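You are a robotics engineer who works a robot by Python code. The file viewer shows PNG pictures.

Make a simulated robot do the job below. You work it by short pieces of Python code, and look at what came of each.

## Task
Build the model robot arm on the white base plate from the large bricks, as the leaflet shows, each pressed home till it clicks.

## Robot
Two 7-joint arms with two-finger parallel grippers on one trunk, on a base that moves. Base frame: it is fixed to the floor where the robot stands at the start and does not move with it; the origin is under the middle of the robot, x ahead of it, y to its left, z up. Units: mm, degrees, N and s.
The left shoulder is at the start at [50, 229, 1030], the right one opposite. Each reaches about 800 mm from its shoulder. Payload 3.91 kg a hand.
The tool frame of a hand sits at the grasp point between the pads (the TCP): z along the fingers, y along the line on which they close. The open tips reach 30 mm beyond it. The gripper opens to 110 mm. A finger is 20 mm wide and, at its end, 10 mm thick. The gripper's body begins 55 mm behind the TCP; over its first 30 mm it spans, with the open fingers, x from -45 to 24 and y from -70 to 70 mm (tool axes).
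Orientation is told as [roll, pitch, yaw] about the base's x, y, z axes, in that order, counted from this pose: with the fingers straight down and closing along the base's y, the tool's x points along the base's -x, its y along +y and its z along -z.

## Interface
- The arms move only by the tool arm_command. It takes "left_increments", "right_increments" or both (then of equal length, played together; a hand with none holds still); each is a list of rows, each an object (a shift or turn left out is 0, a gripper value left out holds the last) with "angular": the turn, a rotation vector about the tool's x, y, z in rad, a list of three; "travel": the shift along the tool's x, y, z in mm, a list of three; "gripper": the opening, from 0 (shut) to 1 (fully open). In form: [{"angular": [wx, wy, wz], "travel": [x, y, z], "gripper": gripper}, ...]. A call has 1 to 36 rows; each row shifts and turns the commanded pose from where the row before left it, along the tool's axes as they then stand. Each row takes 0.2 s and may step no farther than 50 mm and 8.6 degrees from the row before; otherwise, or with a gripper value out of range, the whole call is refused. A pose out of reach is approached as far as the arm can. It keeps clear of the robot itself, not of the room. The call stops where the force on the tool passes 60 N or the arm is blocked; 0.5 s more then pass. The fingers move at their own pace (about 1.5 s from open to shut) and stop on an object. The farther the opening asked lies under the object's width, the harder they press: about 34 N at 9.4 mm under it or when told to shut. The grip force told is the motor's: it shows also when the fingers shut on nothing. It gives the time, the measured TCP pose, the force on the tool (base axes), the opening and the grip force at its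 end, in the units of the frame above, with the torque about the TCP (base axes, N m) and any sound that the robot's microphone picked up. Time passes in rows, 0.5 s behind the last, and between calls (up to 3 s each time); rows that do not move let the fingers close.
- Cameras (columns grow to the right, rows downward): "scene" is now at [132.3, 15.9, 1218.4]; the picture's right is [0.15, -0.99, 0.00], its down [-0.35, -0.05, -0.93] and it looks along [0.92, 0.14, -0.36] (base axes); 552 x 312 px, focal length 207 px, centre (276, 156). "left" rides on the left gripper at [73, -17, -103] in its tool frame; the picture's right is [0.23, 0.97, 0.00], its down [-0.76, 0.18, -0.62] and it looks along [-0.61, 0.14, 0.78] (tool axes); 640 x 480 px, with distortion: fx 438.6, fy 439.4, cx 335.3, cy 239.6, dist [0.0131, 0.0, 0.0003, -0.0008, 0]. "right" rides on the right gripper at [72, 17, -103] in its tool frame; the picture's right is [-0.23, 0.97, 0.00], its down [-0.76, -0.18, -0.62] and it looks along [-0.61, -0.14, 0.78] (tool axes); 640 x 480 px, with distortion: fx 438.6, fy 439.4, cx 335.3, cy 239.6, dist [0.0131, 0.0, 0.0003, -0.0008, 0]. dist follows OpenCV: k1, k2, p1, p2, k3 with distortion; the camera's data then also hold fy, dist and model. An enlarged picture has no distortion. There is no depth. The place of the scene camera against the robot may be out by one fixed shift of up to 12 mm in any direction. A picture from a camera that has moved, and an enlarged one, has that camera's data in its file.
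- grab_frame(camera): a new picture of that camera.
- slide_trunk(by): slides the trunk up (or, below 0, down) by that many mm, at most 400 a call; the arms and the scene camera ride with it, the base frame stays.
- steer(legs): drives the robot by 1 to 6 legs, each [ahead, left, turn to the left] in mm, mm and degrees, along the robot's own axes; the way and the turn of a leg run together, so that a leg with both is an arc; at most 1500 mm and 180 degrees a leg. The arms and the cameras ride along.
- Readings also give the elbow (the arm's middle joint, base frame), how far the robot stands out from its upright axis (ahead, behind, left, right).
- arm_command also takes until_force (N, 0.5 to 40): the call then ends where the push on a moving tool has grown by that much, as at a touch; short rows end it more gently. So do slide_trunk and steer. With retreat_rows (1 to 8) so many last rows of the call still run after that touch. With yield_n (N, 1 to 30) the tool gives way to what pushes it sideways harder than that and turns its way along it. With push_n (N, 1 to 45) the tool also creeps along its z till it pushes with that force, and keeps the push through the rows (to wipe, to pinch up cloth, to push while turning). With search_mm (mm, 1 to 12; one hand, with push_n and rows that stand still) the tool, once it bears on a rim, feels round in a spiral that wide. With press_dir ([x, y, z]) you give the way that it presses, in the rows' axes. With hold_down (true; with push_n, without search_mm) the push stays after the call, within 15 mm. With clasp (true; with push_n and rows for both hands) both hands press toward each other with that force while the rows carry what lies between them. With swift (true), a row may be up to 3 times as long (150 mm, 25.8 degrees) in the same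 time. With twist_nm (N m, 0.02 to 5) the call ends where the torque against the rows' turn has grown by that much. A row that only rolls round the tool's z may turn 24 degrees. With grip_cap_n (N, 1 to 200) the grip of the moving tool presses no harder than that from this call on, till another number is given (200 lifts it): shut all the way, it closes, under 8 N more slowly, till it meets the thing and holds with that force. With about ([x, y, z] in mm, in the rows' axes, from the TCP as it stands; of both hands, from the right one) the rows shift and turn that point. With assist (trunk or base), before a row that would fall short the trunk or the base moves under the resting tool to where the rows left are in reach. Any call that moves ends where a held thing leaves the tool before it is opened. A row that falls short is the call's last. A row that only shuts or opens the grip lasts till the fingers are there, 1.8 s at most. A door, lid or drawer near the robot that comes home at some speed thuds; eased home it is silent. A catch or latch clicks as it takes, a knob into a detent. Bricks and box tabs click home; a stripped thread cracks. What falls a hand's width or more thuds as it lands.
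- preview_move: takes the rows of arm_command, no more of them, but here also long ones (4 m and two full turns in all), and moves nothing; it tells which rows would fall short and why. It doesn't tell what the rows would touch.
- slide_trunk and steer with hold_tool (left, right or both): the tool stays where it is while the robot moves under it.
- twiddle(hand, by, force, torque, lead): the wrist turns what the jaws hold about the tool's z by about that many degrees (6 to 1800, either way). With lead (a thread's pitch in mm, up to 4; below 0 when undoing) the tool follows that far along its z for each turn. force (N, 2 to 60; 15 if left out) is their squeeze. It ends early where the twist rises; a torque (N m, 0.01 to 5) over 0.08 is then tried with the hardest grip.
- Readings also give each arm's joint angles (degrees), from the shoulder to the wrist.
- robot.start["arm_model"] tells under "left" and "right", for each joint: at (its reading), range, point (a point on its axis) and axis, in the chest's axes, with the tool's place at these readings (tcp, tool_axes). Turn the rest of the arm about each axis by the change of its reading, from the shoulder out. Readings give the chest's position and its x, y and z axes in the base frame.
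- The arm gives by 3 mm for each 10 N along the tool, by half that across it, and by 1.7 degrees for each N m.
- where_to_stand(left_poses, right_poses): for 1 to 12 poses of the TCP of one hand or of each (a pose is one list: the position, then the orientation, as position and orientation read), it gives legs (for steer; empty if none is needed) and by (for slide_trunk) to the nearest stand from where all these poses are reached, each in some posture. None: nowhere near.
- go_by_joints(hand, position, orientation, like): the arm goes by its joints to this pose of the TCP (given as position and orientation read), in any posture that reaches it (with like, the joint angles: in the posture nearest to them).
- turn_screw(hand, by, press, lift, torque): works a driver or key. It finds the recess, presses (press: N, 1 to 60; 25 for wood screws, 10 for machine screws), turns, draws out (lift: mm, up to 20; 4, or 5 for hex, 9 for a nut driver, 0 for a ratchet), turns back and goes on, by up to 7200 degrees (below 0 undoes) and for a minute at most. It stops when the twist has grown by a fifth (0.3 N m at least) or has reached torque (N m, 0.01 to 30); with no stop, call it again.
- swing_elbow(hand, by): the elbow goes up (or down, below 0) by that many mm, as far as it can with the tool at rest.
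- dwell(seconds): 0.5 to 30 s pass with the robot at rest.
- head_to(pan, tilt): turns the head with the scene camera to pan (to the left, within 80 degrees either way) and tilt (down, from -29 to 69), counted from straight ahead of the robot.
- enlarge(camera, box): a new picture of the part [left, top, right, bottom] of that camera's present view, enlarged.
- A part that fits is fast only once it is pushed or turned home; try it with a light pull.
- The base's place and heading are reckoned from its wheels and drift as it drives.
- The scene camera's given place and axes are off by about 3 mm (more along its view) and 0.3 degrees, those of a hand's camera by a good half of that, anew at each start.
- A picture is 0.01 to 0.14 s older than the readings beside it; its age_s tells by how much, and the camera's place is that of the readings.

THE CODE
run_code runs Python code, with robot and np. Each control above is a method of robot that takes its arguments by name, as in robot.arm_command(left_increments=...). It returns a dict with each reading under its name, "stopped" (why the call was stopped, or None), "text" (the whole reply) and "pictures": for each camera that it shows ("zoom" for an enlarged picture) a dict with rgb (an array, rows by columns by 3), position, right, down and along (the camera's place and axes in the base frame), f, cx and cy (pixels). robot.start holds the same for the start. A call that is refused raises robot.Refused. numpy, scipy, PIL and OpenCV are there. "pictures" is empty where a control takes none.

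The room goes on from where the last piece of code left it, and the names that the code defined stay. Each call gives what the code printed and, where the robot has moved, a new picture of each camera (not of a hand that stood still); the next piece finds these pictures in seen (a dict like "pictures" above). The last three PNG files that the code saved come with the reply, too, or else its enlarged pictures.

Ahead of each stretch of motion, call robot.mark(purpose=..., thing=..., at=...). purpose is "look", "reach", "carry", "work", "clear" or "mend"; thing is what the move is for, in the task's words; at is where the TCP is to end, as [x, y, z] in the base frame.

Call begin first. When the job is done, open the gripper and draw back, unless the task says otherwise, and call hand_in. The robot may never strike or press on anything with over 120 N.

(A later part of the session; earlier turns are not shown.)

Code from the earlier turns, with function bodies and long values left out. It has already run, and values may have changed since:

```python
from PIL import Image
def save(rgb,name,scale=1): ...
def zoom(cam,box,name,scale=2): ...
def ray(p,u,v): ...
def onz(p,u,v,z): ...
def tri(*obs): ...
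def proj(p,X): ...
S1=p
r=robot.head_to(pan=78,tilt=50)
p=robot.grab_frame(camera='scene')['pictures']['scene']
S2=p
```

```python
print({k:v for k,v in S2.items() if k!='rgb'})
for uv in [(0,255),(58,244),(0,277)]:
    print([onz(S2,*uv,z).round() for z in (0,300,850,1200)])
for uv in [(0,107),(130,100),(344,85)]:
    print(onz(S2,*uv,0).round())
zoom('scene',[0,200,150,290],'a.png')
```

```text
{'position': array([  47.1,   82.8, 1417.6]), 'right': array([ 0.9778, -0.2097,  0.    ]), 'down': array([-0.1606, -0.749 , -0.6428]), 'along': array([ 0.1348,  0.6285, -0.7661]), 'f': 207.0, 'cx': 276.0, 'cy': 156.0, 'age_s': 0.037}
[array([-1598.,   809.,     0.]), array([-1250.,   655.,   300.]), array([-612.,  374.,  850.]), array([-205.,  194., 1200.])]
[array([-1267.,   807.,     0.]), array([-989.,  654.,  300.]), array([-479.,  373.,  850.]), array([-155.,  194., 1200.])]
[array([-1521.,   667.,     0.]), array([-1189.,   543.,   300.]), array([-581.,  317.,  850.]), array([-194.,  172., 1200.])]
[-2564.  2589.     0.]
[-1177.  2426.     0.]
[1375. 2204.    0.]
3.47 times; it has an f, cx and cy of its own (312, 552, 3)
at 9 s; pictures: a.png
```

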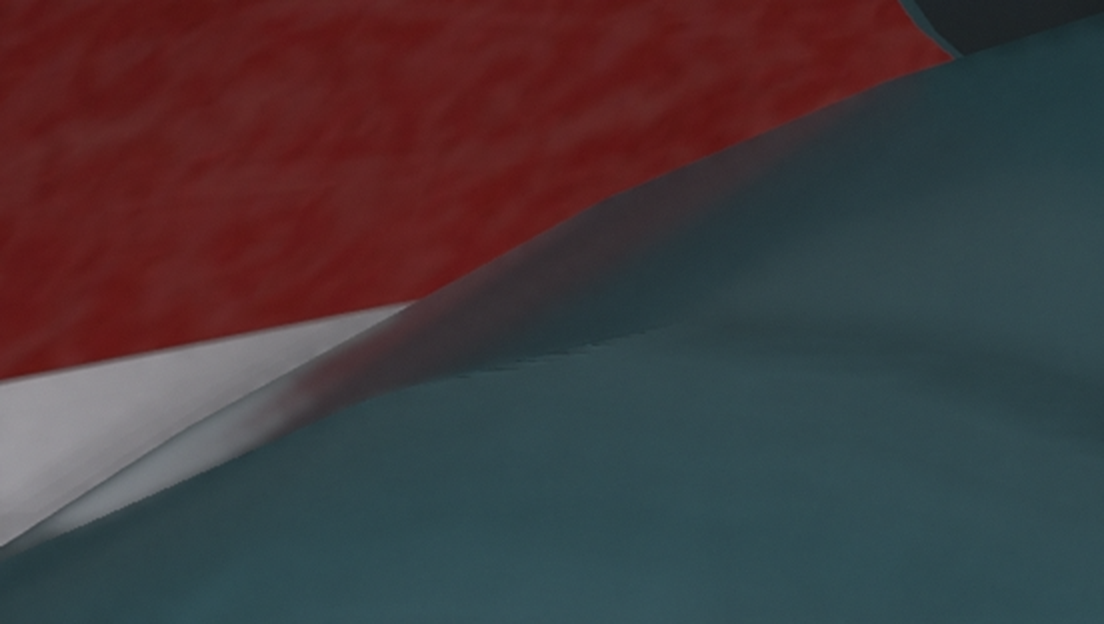

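```python
from scipy.spatial.transform import Rotation as Rot
def leg_to(cur,tgt):
    x,y,h=cur;dx,dy=tgt[0]-x,tgt[1]-y;th=np.radians(tgt[2]-h)
    a=np.radians(h)+th/2;s=np.sinc(th/2/np.pi)
    return [float((np.cos(a)*dx+np.sin(a)*dy)/s),float((-np.sin(a)*dx+np.cos(a)*dy)/s),float(tgt[2]-h)]
robot.mark(purpose="look",thing="bricks behind the leaflet",at=[700,1050,1328])
robot.head_to(pan=0,tilt=38)
r=robot.steer(legs=[leg_to([0,0,0],[330,1280,-55])]);print(r['text'])
p=robot.grab_frame(camera='scene')['pictures']['scene']; save(p['rgb'],'a.png',2.5); S3=p
```

```text
t: 22.1
left_position: [748.1, 1004.0, 1328.1]
left_orientation: [0.0, 0.0, -53.9]
left_contact_force: [-0.1, -1.2, -0.3]
left_moment: [0.01, -0.03, -0.02]
left_finger_gap: 110.0
left_grasp_force: 0.0
left_joint angles: [114.6, 40.9, -80.3, 89.1, 109.9, -115.3, 54.4]
left_elbow: [816.8, 1262.6, 1385.0]
right_position: [392.7, 897.4, 1307.2]
right_orientation: [0.0, 0.0, -54.0]
right_contact_force: [-0.3, -0.2, 1.4]
right_moment: [0.01, 0.0, -0.01]
right_finger_gap: 109.9
right_grasp_force: 0.0
right_joint angles: [106.8, 38.2, -64.2, 115.1, -60.0, 115.3, -93.1]
right_elbow: [157.8, 768.2, 1360.8]
trunk travel left (down, up): [-498.0, 5.0]
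robot x, y, heading: [319.6, 1239.2, -54.0]
stands out: [493.0, 295.0, 484.0, 475.0]
chest position: [316.8, 1240.6, 1277.1]
chest axes: [[0.5875, -0.8093, -0.0002], [0.8093, 0.5875, 0.0003], [-0.0001, -0.0003, 1.0]]
head pan, tilt: [0.1, 38.0]
cut short: leg 1
at 22 s; pictures: scene, right, left, a.png
```

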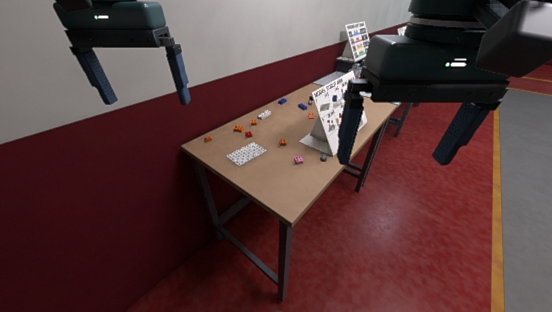

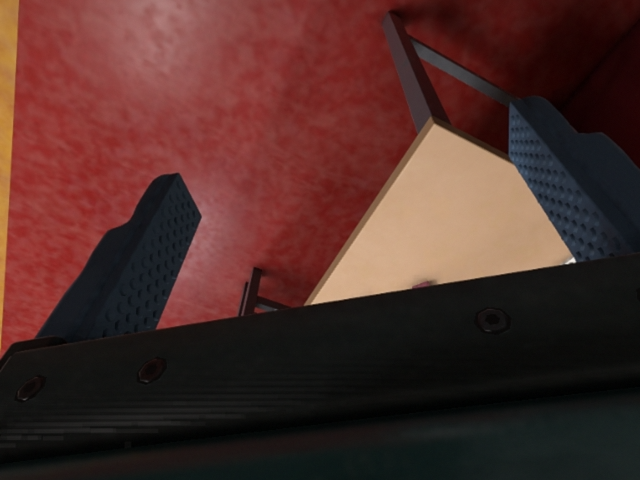

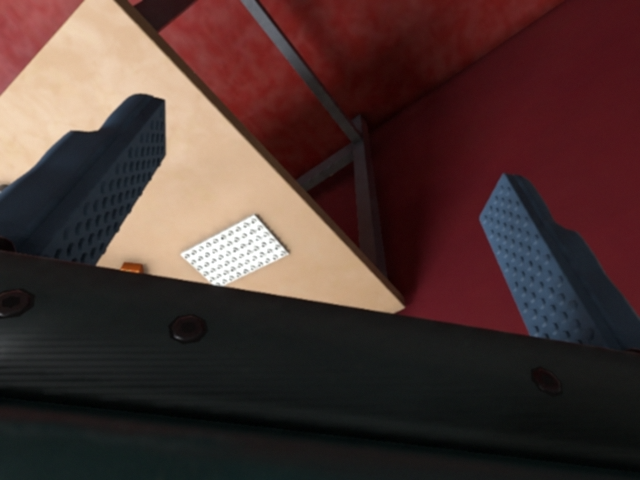

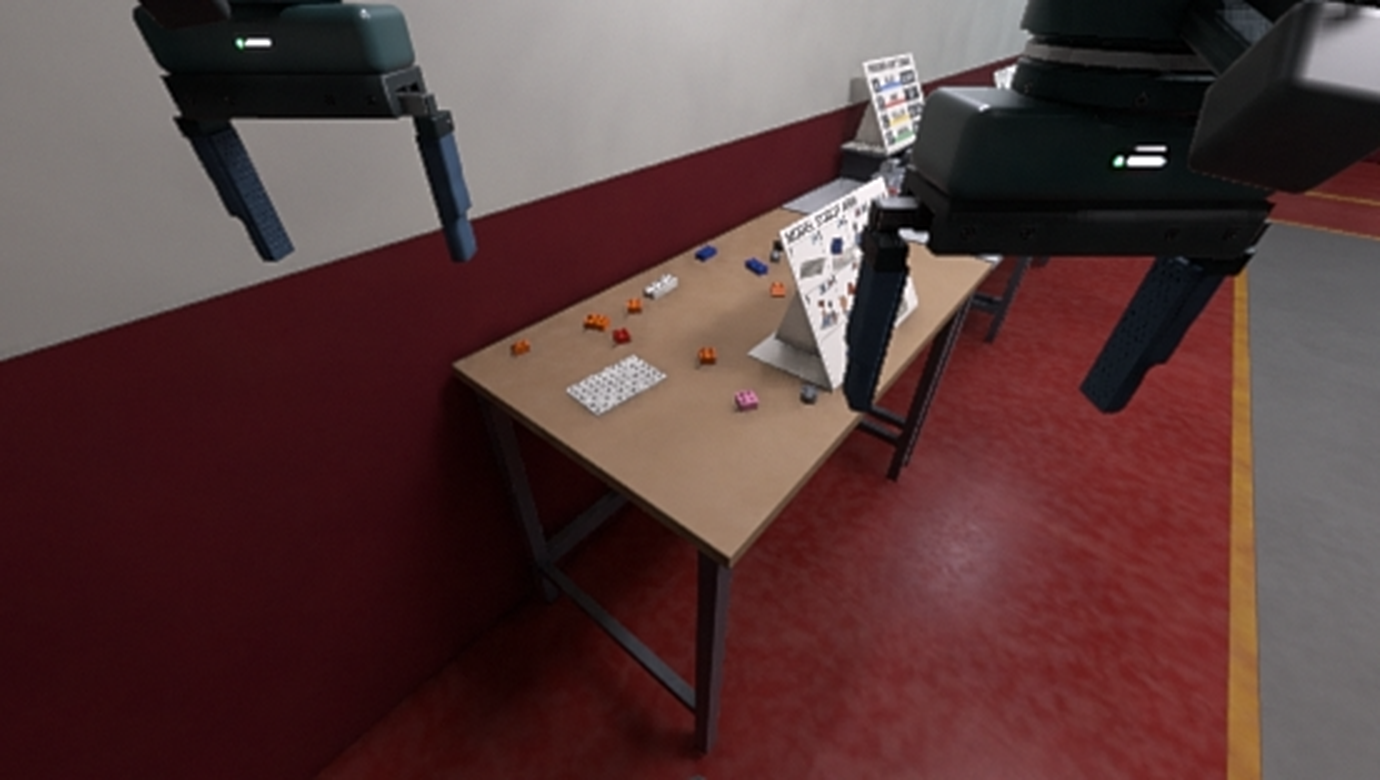

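```python
print('leg',onz(S3,706/2.5,750/2.5,0).round(),'grey',onz(S3,697/2.5,778/2.5,0).round(),onz(S3,697/2.5,778/2.5,300).round())
for nm,uv in dict(tFL=(731,559),tBL=(454,365),slope1=(520,348),o23=(596,322),red=(621,337),o1=(634,306),g26=(661,287),b1=(706,253),b2=(756,266),o2=(778,290),o3=(707,356),round2=(776,256),black=(777,245),pink=(746,400),round1=(808,395),standA=(749,353),standB=(833,388),pl1=(567,391),pl2=(598,414),pl3=(666,376),pl4=(635,355)).items():
    print(nm,onz(S3,uv[0]/2.5,uv[1]/2.5,849 if nm[0] in 't' or nm.startswith(('stand','pl')) else 860).round())
zoom('scene',[195,105,287,157],'a.png')
zoom('scene',[255,80,347,132],'b.png')
zoom('scene',[255,120,347,172],'c.png')
```

```text
leg [621. 758.   0.] grey [607. 816.   0.] [561. 883. 300.]
tFL [580. 789. 849.]
tBL [1256.  740.  849.]
slope1 [1184.  633.  860.]
o23 [1132.  469.  860.]
red [1047.  482.  860.]
o1 [1112.  366.  860.]
g26 [1121.  256.  860.]
b1 [1149.   24.  860.]
b2 [995.  16. 860.]
o2 [884. 102. 860.]
o3 [862. 435. 860.]
round2 [984. -71. 860.]
black [1018. -139.  860.]
pink [728. 508. 860.]
round1 [646. 430. 860.]
standA [808. 362. 849.]
standB [623. 371. 849.]
pl1 [1015.  667.  849.]
pl2 [923. 681. 849.]
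pl3 [896. 523. 849.]
pl4 [991. 504. 849.]
6.00 times; it has an f, cx and cy of its own (312, 552, 3)
6.00 times; it has an f, cx and cy of its own (312, 552, 3)
6.00 times; it has an f, cx and cy of its own (312, 552, 3)
at 22 s; pictures: a.png, b.png, c.png
```

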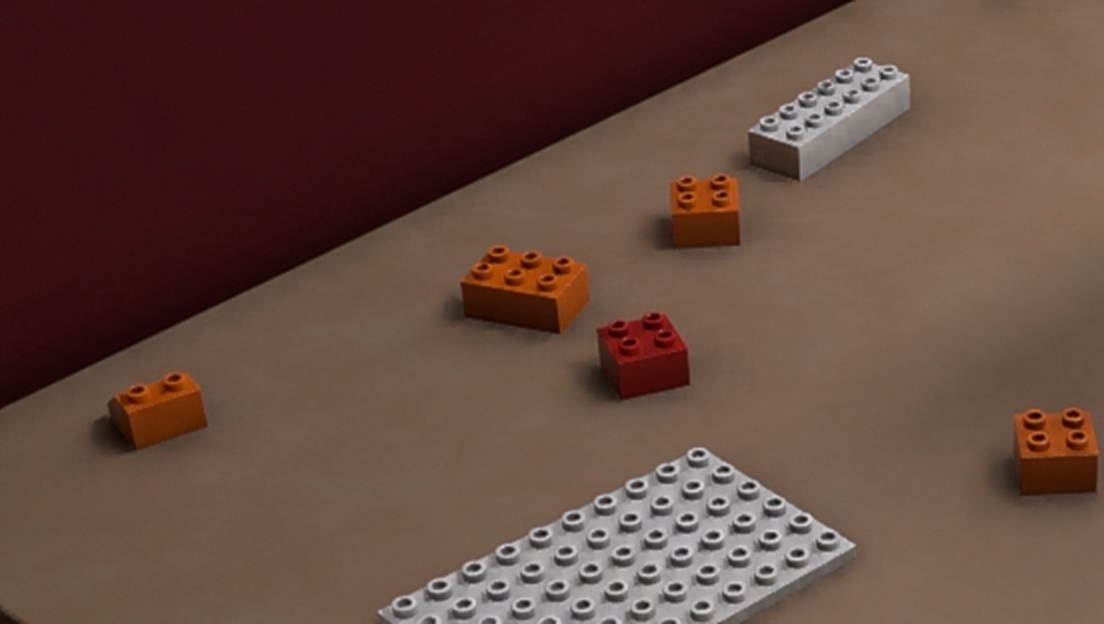

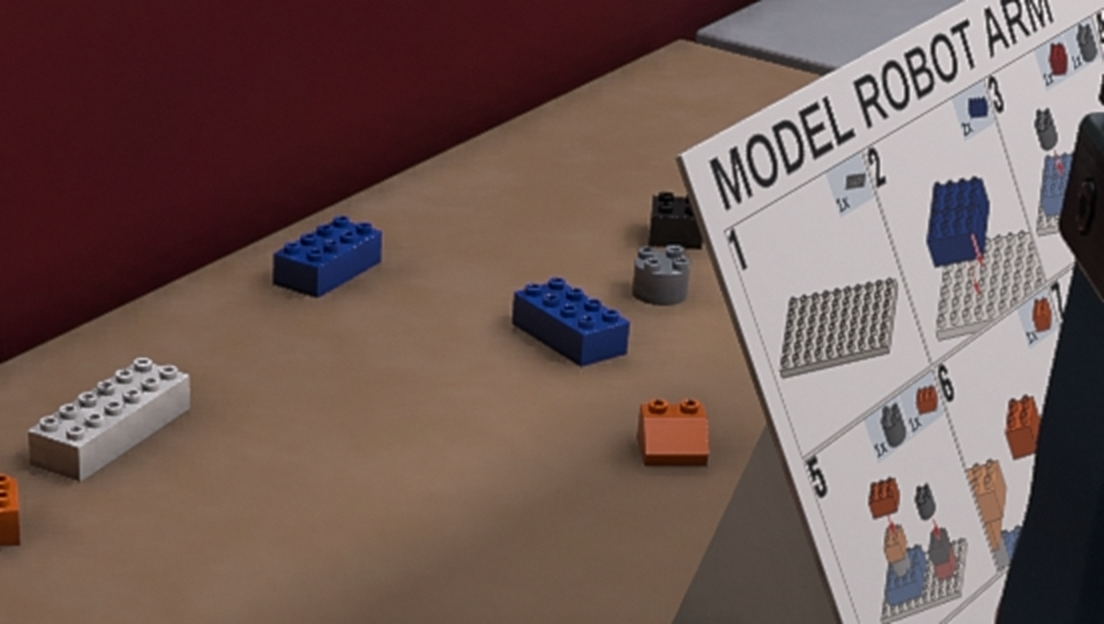

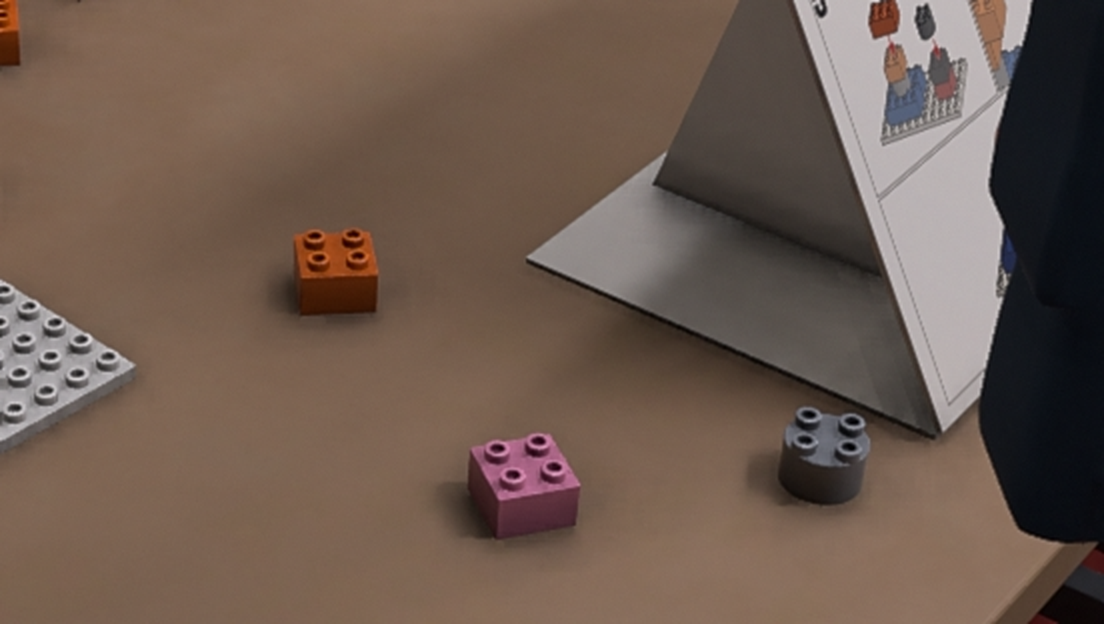

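```python
robot.mark(purpose="look",thing="room between base and table",at=[748,1004,1328])
r=robot.head_to(pan=0,tilt=69)
p=robot.grab_frame(camera='scene')['pictures']['scene']; save(p['rgb'],'a.png',2.5); S4=p
print({k:v for k,v in S4.items() if k!='rgb'})
```

```text
{'position': array([ 369.5, 1168.6, 1393.6]), 'right': array([-0.8082, -0.5889,  0.    ]), 'down': array([-0.549 ,  0.7535, -0.3618]), 'along': array([ 0.2131, -0.2924, -0.9323]), 'f': 207.0, 'cx': 276.0, 'cy': 156.0, 'age_s': 0.042}
at 23 s; pictures: scene, a.png
```

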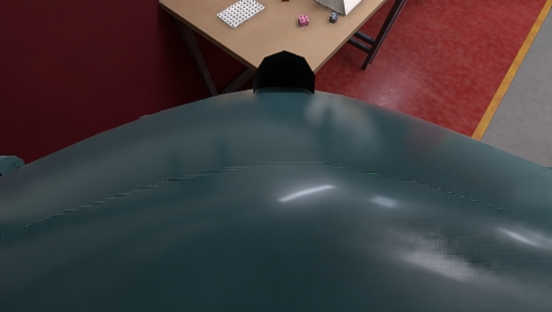

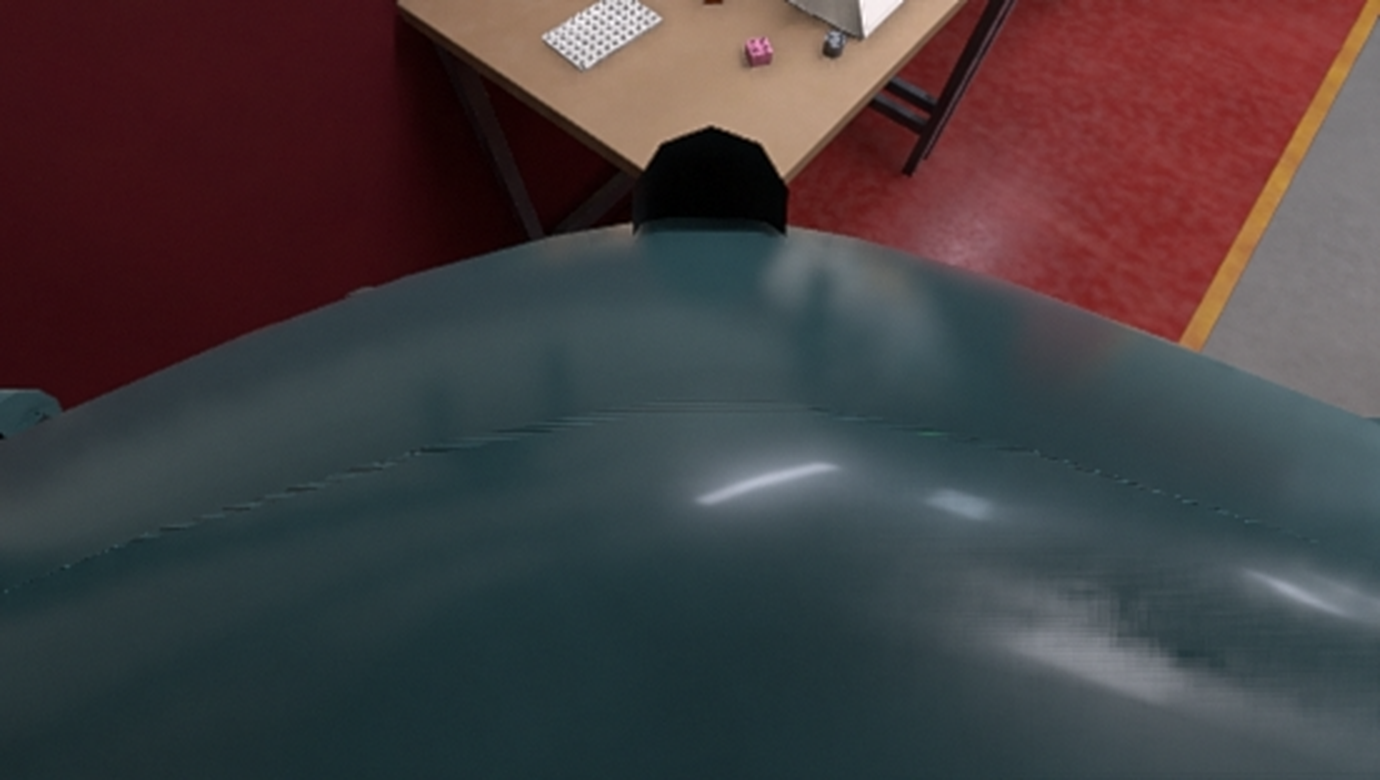

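```python
def apply_legs(cur,legs):
    x,y,h=cur
    for a,l,t in legs:
        th=np.radians(t);m=np.radians(h)+th/2;s=np.sinc(th/2/np.pi)
        x+=s*(np.cos(m)*a-np.sin(m)*l);y+=s*(np.sin(m)*a+np.cos(m)*l);h+=t
    return np.round([x,y,h],1)
cur=[319.6,1239.2,-54.0]
B=dict(plate=(956,594),slope1=(1184,633),o23=(1132,469),red=(1047,482),o1=(1112,366),g26=(1121,256),b1=(1149,24),b2=(995,16),slope2=(884,102),o3=(862,435),round2=(984,-71),black=(1005,-145),round1=(646,430))
import time
for nm in ['plate','b1','g26','black']:
    for hand in ['left','right']:
        t=time.time()
        try:
            r=robot.where_to_stand(**{hand+'_poses':[[*B[nm],885,0,0,-45]]})
            print(nm,hand,r['text'], apply_legs(cur,r.get('legs') or []), round(time.time()-t,1))
        except Exception as e: print(nm,hand,e)
```

```text
plate left legs: [[300.0, 150.0, 0.0], [0.0, 0.0, -30.0]]
by: -100.0 [ 617.3 1084.7  -84. ] 0.4
plate right legs: [[375.0, 300.0, 0.0]]
by: -100.0 [ 782.7 1112.2  -54. ] 0.3
b1 left legs: None
by: None [ 319.6 1239.2  -54. ] 0.4
b1 right legs: None
by: None [ 319.6 1239.2  -54. ] 0.3
g26 left legs: [[675.0, -450.0, 0.0], [0.0, 0.0, -30.0]]
by: -200.0 [352.3 428.6 -84. ] 0.4
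g26 right legs: None
by: None [ 319.6 1239.2  -54. ] 0.3
black left legs: [[975.0, -675.0, 0.0], [0.0, 0.0, -30.0]]
by: -300.0 [346.6  53.7 -84. ] 0.3
black right legs: [[1050.0, -750.0, 0.0], [0.0, 0.0, 90.0]]
by: -300.0 [330.  -51.1  36. ] 0.4
at 23 s; pictures: scene
```

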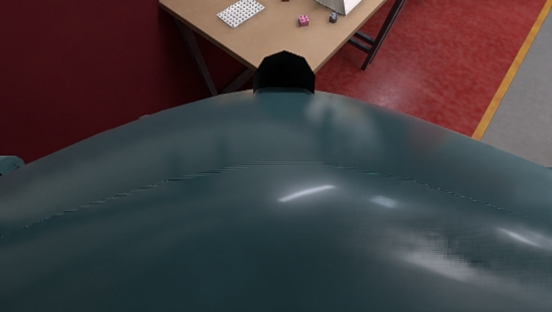

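```python
FL=np.array([580,789.]); ang=np.radians(-4.3)
eu=np.array([np.cos(ang),np.sin(ang)]); ev=np.array([-np.sin(ang),np.cos(ang)])
def T(p): d=np.array(p[:2],float)-FL; return np.round([d@eu,d@ev])
def W(u,v): return FL+u*eu+v*ev
for k,v in B.items(): print(k,T(v))
res=set()
for u in [400,450,500,550,600,650]:
  for v in [-200,-350,-500,-650,-750]:
    for hand in ['left','right']:
        q=W(u,v)
        r=robot.where_to_stand(**{hand+'_poses':[[*q,885,0,0,-45]]})
        if r.get('legs') is not None:
            s=apply_legs(cur,r['legs']);print(u,v,hand,'stand',T(s),s[2]+4.3,'chest z',1277+r['by'])
        else: print(u,v,hand,None)
```

```text
plate [ 390. -166.]
slope1 [ 614. -110.]
o23 [ 574. -278.]
red [ 489. -271.]
o1 [ 562. -382.]
g26 [ 579. -491.]
b1 [ 625. -720.]
b2 [ 472. -740.]
slope2 [ 355. -662.]
o3 [ 308. -332.]
round2 [ 467. -827.]
black [ 494. -900.]
round1 [  93. -353.]
400 -200 left stand [-280.  -51.] -79.7 chest z 1177.0
400 -200 right stand [284. 329.] -49.7 chest z 1277.0
400 -350 left stand [-249. -319.] -49.7 chest z 1177.0
400 -350 right stand [284. 329.] -19.7 chest z 1177.0
400 -500 left stand [-249. -319.] -64.7 chest z 1077.0
400 -500 right stand [-143. -328.] 10.3 chest z 1177.0
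400 -650 left stand [-209. -482.] -49.7 chest z 1077.0
400 -650 right stand [-143. -328.] 10.3 chest z 1177.0
400 -750 left stand [-217. -588.] -64.7 chest z 1177.0
400 -750 right stand [-152. -434.] 10.3 chest z 1177.0
450 -200 left stand [ 15. 298.] -109.7 chest z 1277.0
450 -200 right stand [284. 329.] -49.7 chest z 1177.0
450 -350 left stand [-249. -319.] -64.7 chest z 1177.0
450 -350 right stand [284. 329.] -19.7 chest z 1077.0
450 -500 left stand [-209. -482.] -49.7 chest z 1177.0
450 -500 right stand [-143. -328.] 10.3 chest z 1077.0
450 -650 left stand [-209. -482.] -64.7 chest z 1077.0
450 -650 right stand [-200. -376.] 40.3 chest z 1077.0
450 -750 left stand [-217. -588.] -64.7 chest z 1077.0
450 -750 right stand [-209. -482.] 40.3 chest z 1077.0
500 -200 left stand [ 15. 298.] -109.7 chest z 1177.0
500 -200 right stand [284. 329.] -34.7 chest z 1277.0
500 -350 left stand [-200. -376.] -64.7 chest z 977.0
500 -350 right stand [284. 329.] 10.3 chest z 1177.0
500 -500 left stand [-209. -482.] -64.7 chest z 1077.0
500 -500 right stand [-200. -376.] 40.3 chest z 1077.0
500 -650 left stand [-217. -588.] -79.7 chest z 1077.0
500 -650 right stand [-200. -376.] 40.3 chest z 1077.0
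500 -750 left stand [-226. -694.] -79.7 chest z 1077.0
500 -750 right stand [-209. -482.] 40.3 chest z 1077.0
550 -200 left stand [121. 289.] -109.7 chest z 1277.0
550 -200 right stand [284. 329.] -34.7 chest z 1177.0
550 -350 left stand [284. 329.] -139.7 chest z 1077.0
550 -350 right stand [284. 329.] 10.3 chest z 1077.0
550 -500 left stand [-200. -376.] -79.7 chest z 1077.0
550 -500 right stand [-200. -376.] 40.3 chest z 1077.0
550 -650 left stand [-217. -588.] -79.7 chest z 1077.0
550 -650 right stand [-209. -482.] 40.3 chest z 1077.0
550 -750 left stand [-178. -751.] -79.7 chest z 977.0
550 -750 right None
600 -200 left stand [121. 289.] -109.7 chest z 1177.0
600 -200 right stand [284. 329.] -19.7 chest z 1177.0
600 -350 left stand [284. 329.] -139.7 chest z 1077.0
600 -350 right stand [284. 329.] 10.3 chest z 1077.0
600 -500 left stand [-209. -482.] -79.7 chest z 1077.0
600 -500 right None
600 -650 left stand [-178. -751.] -79.7 chest z 977.0
600 -650 right None
600 -750 left stand [-178. -751.] -79.7 chest z 977.0
600 -750 right None
650 -200 left stand [284. 329.] -109.7 chest z 1277.0
650 -200 right stand [341. 377.] -19.7 chest z 1077.0
650 -350 left stand [284. 329.] -139.7 chest z 1077.0
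650 -350 right stand [284. 329.] 10.3 chest z 1077.0
650 -500 left None
650 -500 right None
650 -650 left None
650 -650 right None
650 -750 left None
650 -750 right None
at 23 s; pictures: scene
```

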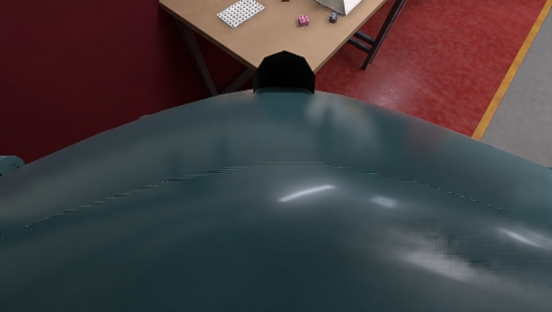

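```python
S0=robot.start['pictures']['scene']
def show(p,box,name,scale=6,pts=None):
    im=Image.fromarray(p['rgb']).crop(box).resize(((box[2]-box[0])*scale,(box[3]-box[1])*scale),Image.BICUBIC); im.save(name)
X,e=tri((S0,245+1072/12+0.3,122-3.2),(S1,906/2.5,360/2.5));print('topR',X,e)
X2,e=tri((S0,245+963/12,185+600/12),(S1,851/2.5,591/2.5));print('botR',X2,e)
X3,e=tri((S0,170+93/12,175+438/12),(S1,569/2.5,498/2.5));print('botL',X3,e)
print('topL est',X+X3-X2, proj(S1,X+X3-X2),(200+490/12,115+76/12))
r=robot.preview_move(left_increments=[{"travel":[-100,100,200]},{"travel":[-100,100,0]}]);print(r)
```

```text
topR [ 708.66625154  -54.62414732 1113.32502895] [np.float64(0.9216383974859941), np.float64(0.9216383974858561)]
botR [566.50954037 -44.42946271 843.82256957] [np.float64(0.7388729292564594), np.float64(0.7388729292564307)]
botL [593.16750528 378.87209438 849.55178399] [np.float64(0.3904783600682261), np.float64(0.3904783600682342)]
topL est [ 735.32421645  368.67740977 1119.05424337] [[239.29843408 119.98028654]] (240.83333333333334, 121.33333333333333)
{'stopped': None, 'text': 'left hand would fall short: row 2 (row 2: the arm is stretched; short by 13.0 mm and 0.0 degrees; no clear posture reaches the last pose from here; it does with the base 100.0 mm ahead and 0.0 to the left; it does with the tool turned by [-5.0, -30.0, 0.0] degrees about the base axes; with assist the robot looks for a place from which the rows are in reach)', 'left hand would fall short': 'row 2 (row 2: the arm is stretched; short by 13.0 mm and 0.0 degrees; no clear posture reaches the last pose from here; it does with the base 100.0 mm ahead and 0.0 to the left; it does with the tool turned by [-5.0, -30.0, 0.0] degrees about the base axes; with assist the robot looks for a place from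 which the rows are in reach)', 'pictures': {}}
at 23 s; pictures: scene
```

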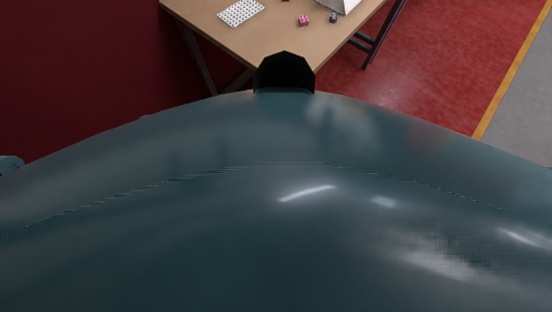

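```python
def zp(box,pts,z): return np.array([onz(S3,box[0]+u/12,box[1]+v/12,z) for u,v in pts])
A_=(195,105);B_=(255,80);C_=(255,120);zs=849+23.5
st=dict(slope1=(A_,[(138,391),(175,379)]),o23=(A_,[(498,251),(563,263),(483,268),(547,280)]),red=(A_,[(618,326),(653,318),(629,344),(665,336)]),
 o1=(A_,[(685,182),(720,180),(686,198),(722,196)]),g26=(A_,[(769,122),(863,62),(795,131),(889,70)]),o3=(A_,[(1034,416),(1073,414),(1038,440),(1077,438)]),
 b1=(B_,[(290,250),(343,220),(310,254),(364,225)]),b2=(B_,[(533,288),(588,320),(555,283),(610,314)]),slope2=(B_,[(658,404),(690,404)]),round2=(B_,[(648,250),(675,249),(648,264),(676,263)]),round1=(C_,[(808,415),(852,422),(805,441),(850,447)]))
for k,(b,p) in st.items():
    X=zp(b,p,zs);d=X[1]-X[0]
    if len(p)==4:d=(d+X[3]-X[2])/2
    print(k,X.mean(0).round()[:2],'T',T(X.mean(0)),'len',np.linalg.norm(d).round(1),'ang T',(np.degrees(np.arctan2(d[1],d[0]))+4.3).round(1))
X=zp(A_,[(697,455),(828,539),(403,603)],849+10);print([T(x) for x in X],np.linalg.norm(X[1]-X[0]),np.linalg.norm(X[2]-X[0]),np.degrees(np.arctan2(*(X[2]-X[0])[1::-1]))+4.3, T((X[1]+X[2])/2))
for nm,uv,z in [('topL',(255+679/12,80+155/12),1118),('botL',(255+938/12,120+436/12),850),('stand',(255+527/12,120+260/12),850),('tBR',(255+682/12,80+40/12),849)]: print(nm,T(onz(S3,*uv,z)))

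AM=robot.start['arm_model']
def fk(hand,q):
    m=AM[hand];M=np.eye(4);pts=[];axs=[]
    for i in range(7):
        p=np.array(m['point'][i]);a=np.array(m['axis'][i]);a=a/np.linalg.norm(a)
        pts.append(M[:3,:3]@p+M[:3,3]);axs.append(M[:3,:3]@a)
        R=Rot.from_rotvec(a*np.radians(q[i]-m['at'][i])).as_matrix()
        E=np.eye(4);E[:3,:3]=R;E[:3,3]=p-R@p;M=M@E
    return M[:3,:3]@np.array(m['tcp'])+M[:3,3], M[:3,:3]@np.array(m['tool_axes']).T, np.array(pts), np.array(axs)
for q in [[0,0,0,0,0,0,0],[90,0,0,0,0,0,0],[90,90,0,60,0,0,0],[90,90,-60,60,0,0,0]]:
    p,R,pts,axs=fk('right',q);print(q,p.round(),pts[[1,3,5]].round().tolist(),R.round(2).tolist())
```

```text
slope1 [1182.  632.] T [ 612. -112.] len 16.0 ang T -104.4
o23 [1128.  470.] T [ 570. -277.] len 32.3 ang T -158.9
red [1047.  480.] T [ 489. -273.] len 16.0 ang T -115.5
o1 [1109.  368.] T [ 559. -380.] len 16.7 ang T -132.9
g26 [1122.  257.] T [ 580. -490.] len 80.5 ang T -82.9
o3 [860. 437.] T [ 306. -330.] len 16.0 ang T -134.4
b1 [1147.   29.] T [ 622. -715.] len 52.0 ang T -86.6
b2 [991.  23.] T [ 468. -733.] len 47.7 ang T 162.8
slope2 [888.  98.] T [ 359. -666.] len 16.0 ang T -139.7
round2 [980. -58.] T [ 463. -815.] len 15.6 ang T -134.6
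round1 [644. 430.] T [  91. -353.] len 16.2 ang T -153.6
[array([ 418., -235.]), array([ 337., -227.]), array([432., -93.])] 81.20898805361055 143.0003233757352 84.32838141939392 [ 384. -160.]
topL [ 210. -390.]
botL [  69. -405.]
stand [ 259. -402.]
tBR [  684. -1186.]
[0, 0, 0, 0, 0, 0, 0] [  50. -229. -800.] [[50.0, -229.0, 0.0], [70.0, -229.0, -310.0], [50.0, -229.0, -610.0]] [[-1.0, -0.0, 0.0], [-0.0, 1.0, 0.0], [-0.0, 0.0, -1.0]]
[90, 0, 0, 0, 0, 0, 0] [ 850. -229.    0.] [[50.0, -229.0, 0.0], [360.0, -229.0, 20.0], [660.0, -229.0, 0.0]] [[0.0, -0.0, 1.0], [-0.0, 1.0, 0.0], [-1.0, -0.0, 0.0]]
[90, 90, 0, 60, 0, 0, 0] [  50. -801.  434.] [[50.0, -229.0, 0.0], [50.0, -539.0, 20.0], [50.0, -706.0, 270.0]] [[-0.0, 1.0, -0.0], [-0.87, -0.0, -0.5], [-0.5, 0.0, 0.87]]
[90, 90, -60, 60, 0, 0, 0] [ 426. -801.  217.] [[50.0, -229.0, 0.0], [67.0, -539.0, 10.0], [284.0, -706.0, 135.0]] [[-0.43, 0.5, 0.75], [-0.87, 0.0, -0.5], [-0.25, -0.87, 0.43]]
at 23 s; pictures: none, as the robot has not moved
```

```python
_,R00,_,AX0=fk('right',[0]*7);print(AX0.round(2))
RNG=np.array(AM['right']['range'])
sg=np.sign(AX0[np.arange(7),np.abs(AX0).argmax(1)]); axn=''.join('XYZ'[i] for i in np.abs(AX0).argmax(1));print(axn,sg)
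SH=np.array([50,-229,0.]); R00=np.round(R00)
def rx(i,q): 
    a=np.zeros(3);a['XYZ'.index(axn[i])]=sg[i];return Rot.from_rotvec(a*np.radians(q)).as_matrix()
E0=np.array([20,0,-310.]);F0=np.array([-20,0,-300.])
_q4=np.linspace(8,144,1400);_d4=np.array([np.linalg.norm(E0+rx(3,q)@F0) for q in _q4])
def wrap(a): return (np.asarray(a)+180)%360-180
import warnings;warnings.filterwarnings('ignore')
def ik(p,R,sw):
    # p,R in chest frame; sw swivel (deg), 0 = elbow highest
    w=p-190*R[:,2]-SH;d=np.linalg.norm(w)
    if d>_d4[0] or d<_d4[-1]: return []
    q4=np.interp(-d,-_d4,_q4);w0=E0+rx(3,q4)@F0
    n0=w0/d;e0=E0-(E0@n0)*n0;e0/=np.linalg.norm(e0)
    n=w/d;up=np.array([0,0,1.])-n[2]*n;up/=np.linalg.norm(up)
    e=np.cos(np.radians(sw))*up+np.sin(np.radians(sw))*np.cross(n,up)
    Rs=np.stack([n,e,np.cross(n,e)],1)@np.stack([n0,e0,np.cross(n0,e0)],1).T
    a=Rot.from_matrix(Rs).as_euler(axn[:3],degrees=True)
    Rw=(Rs@rx(3,q4)).T@R@R00.T
    b=Rot.from_matrix(Rw).as_euler(axn[4:],degrees=True)
    out=[]
    for aa in (a,[a[0]+180,180-a[1],a[2]+180]):
        for bb in (b,[b[0]+180,-b[1],b[2]+180]):
            q=np.r_[wrap(np.array(aa)*sg[:3]),q4,wrap(np.array(bb)*sg[4:])]
            if (q>=RNG[:,0]).all() and (q<=RNG[:,1]).all(): out.append(q)
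    return out
p,R,pts,_=fk('right',[106,38,-64,100,-60,100,-93])
for sw in (50,60,70,80): print(sw,[q.round() for q in ik(p,R,sw)])
def Rz(a): return Rot.from_euler('z',a,degrees=True).as_matrix()
RT0=np.diag([-1.,1,-1])
def Rtool(yaw,tilt=0): return Rz(yaw)@Rot.from_euler('y',-tilt,degrees=True).as_matrix()@RT0
print(Rtool(0,20).round(2))
print('black',[T(onz(S0,300+u/4.38,130+v/4.38,849)+[22,5,0]) for u,v in [(174,172),(195,183),(219,178)]])
```

```text
[[ 0. -1.  0.]
 [-1.  0. -0.]
 [ 0. -0. -1.]
 [-0. -1.  0.]
 [ 0.  0. -1.]
 [-0. -1. -0.]
 [ 0.  0. -1.]]
YXZYZYZ [-1. -1. -1. -1. -1. -1. -1.]
50 [array([ 156.,   32., -132.,  100.,  159.,  -72.,   55.]), array([ 156.,   32., -132.,  100.,  -21.,   72., -125.])]
60 [array([ 149.,   36., -121.,  100.,  150.,  -75.,   63.]), array([ 149.,   36., -121.,  100.,  -30.,   75., -117.]), array([-31., 144.,  59., 100., 150., -75.,  63.]), array([ -31.,  144.,   59.,  100.,  -30.,   75., -117.])]
70 [array([ 140.,   40., -109.,  100.,  143.,  -79.,   69.]), array([ 140.,   40., -109.,  100.,  -37.,   79., -111.]), array([-40., 140.,  71., 100., 143., -79.,  69.]), array([ -40.,  140.,   71.,  100.,  -37.,   79., -111.])]
80 [array([130.,  41., -96., 100., 135., -85.,  75.]), array([ 130.,   41.,  -96.,  100.,  -45.,   85., -105.]), array([-50., 139.,  84., 100., 135., -85.,  75.]), array([ -50.,  139.,   84.,  100.,  -45.,   85., -105.])]
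[[-0.94  0.    0.34]
 [ 0.    1.    0.  ]
 [-0.34  0.   -0.94]]
black [array([ 484., -881.]), array([ 463., -899.]), array([ 480., -923.])]
at 23 s; pictures: none, as the robot has not moved
```

```python
s_,t_=np.meshgrid(np.linspace(0,1,30),np.linspace(0,1,44))
LEAF=np.stack([69+141*s_,-392-440*t_,850+268*s_],-1).reshape(-1,3)
def segd(P,a,b):
    d=b-a;t=np.clip((P-a)@d/(d@d),0,1);return np.linalg.norm(P-a-t[:,None]*d,axis=1).min()
def jac(q):
    p,R,pts,axs=fk('right',q);return np.vstack([np.cross(axs,p-pts).T/300,axs.T])
def clear(q,C,Rc,leaf=None):
    leaf=LEAF if leaf is None else leaf
    p,R,pts,_=fk('right',q);P=(leaf-C)@Rc
    return min(segd(P,pts[1],pts[3])-70,segd(P,pts[3],pts[5])-58,segd(P,pts[5],p-90*R[:,2])-60)
def options(pos,yaw,tilt,C,h):
    Rc=Rz(h);p=Rc.T@(np.array(pos)-C);R=Rc.T@Rtool(yaw,tilt);o=[]
    for sw in range(-90,111,10):
        for q in ik(p,R,sw):
            if q[0]<0 or q[5]<0: continue
            m=np.minimum(q-RNG[:,0],RNG[:,1]-q);o.append((sw,q,m[[0,1,2,4,5,6]].min(),clear(q,C,Rc),np.linalg.svd(jac(q))[1][-1]))
    return o
def tcp_for(c,z,yaw,tilt):  # finger-centre 12 mm up the tip over the brick's middle
    return np.array([c[0],c[1],z+13])-23.5*Rtool(yaw,tilt)[:,2]
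tasks=[('b2',(468,-733),849,-17,0),('b2p',(398,-129),856,84,0),('b1',(622,-715),849,3,25),('b1p',(366,-126),856,-6,25),('red',(489,-273),849,64,0),('redp',(379,-208),856,84,0),
('round2',(463,-815),849,-45,0),('r2p',(387,-128),875,84,0),('black',(482,-902),849,-35,20),('o3',(306,-330),849,45,0),('o23',(570,-277),849,21,20),('o23p',(387,-136),914,84,20),('round1',(91,-353),849,26,0),('o1',(559,-380),849,47,0),('g26',(580,-490),849,97,0),('g26p',(383,-176),933,84,0),('slope2',(359,-666),849,-50,0)]
for h,u,vs in [(80,-180,-540),(65,-200,-540),(50,-200,-560)]:
    s=Rz(h)@SH;C=np.array([u,vs-s[1],1282]);print('--- heading',h,'centre',C.round(),'shoulder',(C+s).round())
    for nm,c,z,yaw,tilt in tasks:
        o=options(tcp_for(c,z,yaw,tilt),yaw,tilt,C,h)
        g=[x for x in o if x[2]>4 and x[3]>40]
        if g:
            b=max(g,key=lambda x:min(x[2]/15,x[3]/70,x[4]/0.15));print(nm,'sw',g[0][0],g[-1][0],'best',b[0],b[1].round(),'marg',round(b[2]),'clr',round(b[3]),'sv',round(b[4],2))
        else: print(nm,'NONE',len(o),[(x[0],round(x[2]),round(x[3])) for x in o][:8])
```

```text
--- heading 80 centre [-180. -549. 1282.] shoulder [  54. -540. 1282.]
b2 sw -80 70 best -40 [126.  80. 109.  77.  65.  40. 133.] marg 38 clr 102 sv 0.23
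b2p sw -90 40 best -60 [ 83.   9. 126.  49.  71.  59. 121.] marg 21 clr 87 sv 0.23
b1 NONE 4 [(60, 2, 50), (70, 3, 33), (80, 3, 14), (90, 1, -6)]
b1p sw -90 70 best 60 [  82.   46. -122.   69. -107.   63.  -59.] marg 25 clr 66 sv 0.31
red sw -80 -40 best -60 [ 84.  23. 129.  59.  75.  56. 116.] marg 18 clr 68 sv 0.27
redp sw -90 -40 best -70 [ 83.  -1. 119.  76.  90.  60.  99.] marg 22 clr 110 sv 0.33
round2 sw 40 60 best 50 [  91.  138. -136.   66.  -68.   50. -135.] marg 9 clr 68 sv 0.28
r2p sw -90 -40 best -60 [ 86.   6. 125.  55.  72.  60. 119.] marg 22 clr 104 sv 0.26
black sw -60 40 best -50 [106.  97. 119.  65.  92.  35. 123.] marg 28 clr 80 sv 0.19
o3 sw -50 70 best 70 [   9.   85.  -46.  109. -109.   57. -118.] marg 54 clr 50 sv 0.35
o23 sw -70 80 best 50 [  77.   73. -123.   58.  -86.   36. -129.] marg 24 clr 76 sv 0.18
o23p sw -90 -40 best -60 [ 94.   1. 125.  81. 104.  56.  85.] marg 22 clr 135 sv 0.33
round1 NONE 6 [(60, 4, -9), (70, 17, -28), (80, 30, -42), (90, 29, -53), (100, 27, -54), (110, 24, -55)]
o1 sw -70 -50 best -60 [ 80.  40. 132.  51.  72.  58. 124.] marg 15 clr 58 sv 0.23
g26 sw -70 -50 best -60 [ 78.  52. 135.  51.  72.  58.  62.] marg 12 clr 63 sv 0.22
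g26p sw -90 -40 best -60 [ 96.   0. 122.  76.  75.  61. 105.] marg 23 clr 141 sv 0.33
slope2 sw -80 50 best -40 [122.  68. 116. 108.  97.  33. 133.] marg 31 clr 91 sv 0.21
--- heading 65 centre [-200. -489. 1282.] shoulder [  29. -540. 1282.]
b2 sw -80 60 best -20 [127.  74. 125.  70.  34.  34. 153.] marg 19 clr 112 sv 0.19
b2p sw -90 60 best -60 [ 81.  -0. 124.  40.  68.  61. 124.] marg 23 clr 79 sv 0.18
b1 sw 10 10 best 10 [  47.   88. -127.   44.    6.   22.  146.] marg 20 clr 75 sv 0.1
b1p sw -50 70 best 50 [  87.   29. -134.   64.  -99.   57.  -62.] marg 13 clr 73 sv 0.28
red sw -70 40 best -60 [ 82.  14. 127.  49.  72.  58. 120.] marg 20 clr 57 sv 0.23
redp sw -90 -50 best -60 [ 87.  -8. 126.  70.  79.  55. 101.] marg 15 clr 116 sv 0.3
round2 sw -40 60 best 60 [ 102.  122. -136.   58.  -75.   56. -137.] marg 11 clr 42 sv 0.23
r2p sw -90 50 best -60 [ 84.  -4. 124.  47.  70.  61. 121.] marg 19 clr 100 sv 0.22
black sw -30 -30 best -30 [   9.   92. -127.   58.   63.   26.  138.] marg 20 clr 89 sv 0.16
o3 sw -50 80 best 60 [  93.   70. -134.  105. -102.   50. -122.] marg 13 clr 46 sv 0.31
o23 sw -60 70 best 50 [  79.   56. -125.   48.  -78.   37. -140.] marg 22 clr 63 sv 0.17
o23p sw -90 -40 best -50 [ 97.  -6. 133.  76.  94.  50.  86.] marg 14 clr 139 sv 0.29
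round1 NONE 6 [(60, 4, -12), (70, 15, -26), (80, 30, -38), (90, 30, -51), (100, 28, -56), (110, 25, -54)]
o1 sw -60 50 best -60 [ 77.  32. 131.  37.  68.  61. 131.] marg 16 clr 43 sv 0.17
g26 sw -60 70 best 40 [  71.   71. -125.   37.  -47.   56.  103.] marg 22 clr 63 sv 0.14
g26p sw -90 -40 best -50 [ 99.  -7. 132.  70.  64.  56. 109.] marg 15 clr 150 sv 0.31
slope2 sw -80 50 best -30 [120.  59. 127. 103.  83.  26. 143.] marg 20 clr 86 sv 0.18
--- heading 50 centre [-200. -451. 1282.] shoulder [   8. -560. 1282.]
b2 sw -70 50 best 40 [  15.   93.  -68.   66.  -58.   45. -153.] marg 19 clr 89 sv 0.27
b2p NONE 0 []
b1 sw 20 30 best 30 [  63.   74. -126.   36.  -28.   28.  165.] marg 7 clr 51 sv 0.11
b1p sw 50 60 best 50 [  85.   11. -134.   53.  -94.   56.  -71.] marg 13 clr 58 sv 0.25
red sw 40 50 best 50 [  79.   31. -127.   32.  -56.   60.  161.] marg 11 clr 44 sv 0.14
redp sw -60 -50 best -50 [ 89. -15. 134.  60.  65.  52. 110.] marg 8 clr 100 sv 0.26
round2 sw -70 30 best 30 [  50.   93. -112.   54.  -41.   46. -145.] marg 27 clr 81 sv 0.18
r2p sw -90 50 best -70 [ 77. -11. 111.  27.  75.  68. 131.] marg 12 clr 59 sv 0.12
black sw -70 20 best 20 [  60.   96. -131.   56.  -42.   22. -155.] marg 16 clr 65 sv 0.1
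o3 sw 60 70 best 60 [  91.   53. -131.   98.  -97.   50. -127.] marg 16 clr 41 sv 0.31
o23 sw 40 40 best 40 [  79.   32. -137.   31.  -56.   38. -155.] marg 10 clr 43 sv 0.12
o23p sw -50 50 best 50 [  96.   31. -135.   66.  -59.   35.  166.] marg 6 clr 103 sv 0.24
round1 NONE 6 [(60, 6, -8), (70, 15, -20), (80, 26, -33), (90, 34, -46), (100, 31, -55), (110, 28, -54)]
o1 NONE 0 []
g26 NONE 0 []
g26p sw -50 50 best -50 [ 97. -17. 133.  59.  60.  60. 115.] marg 6 clr 141 sv 0.27
slope2 sw -70 50 best -60 [ 91.  26. 131. 100.  98.  50. 151.] marg 16 clr 71 sv 0.31
at 23 s; pictures: none, as the robot has not moved
```

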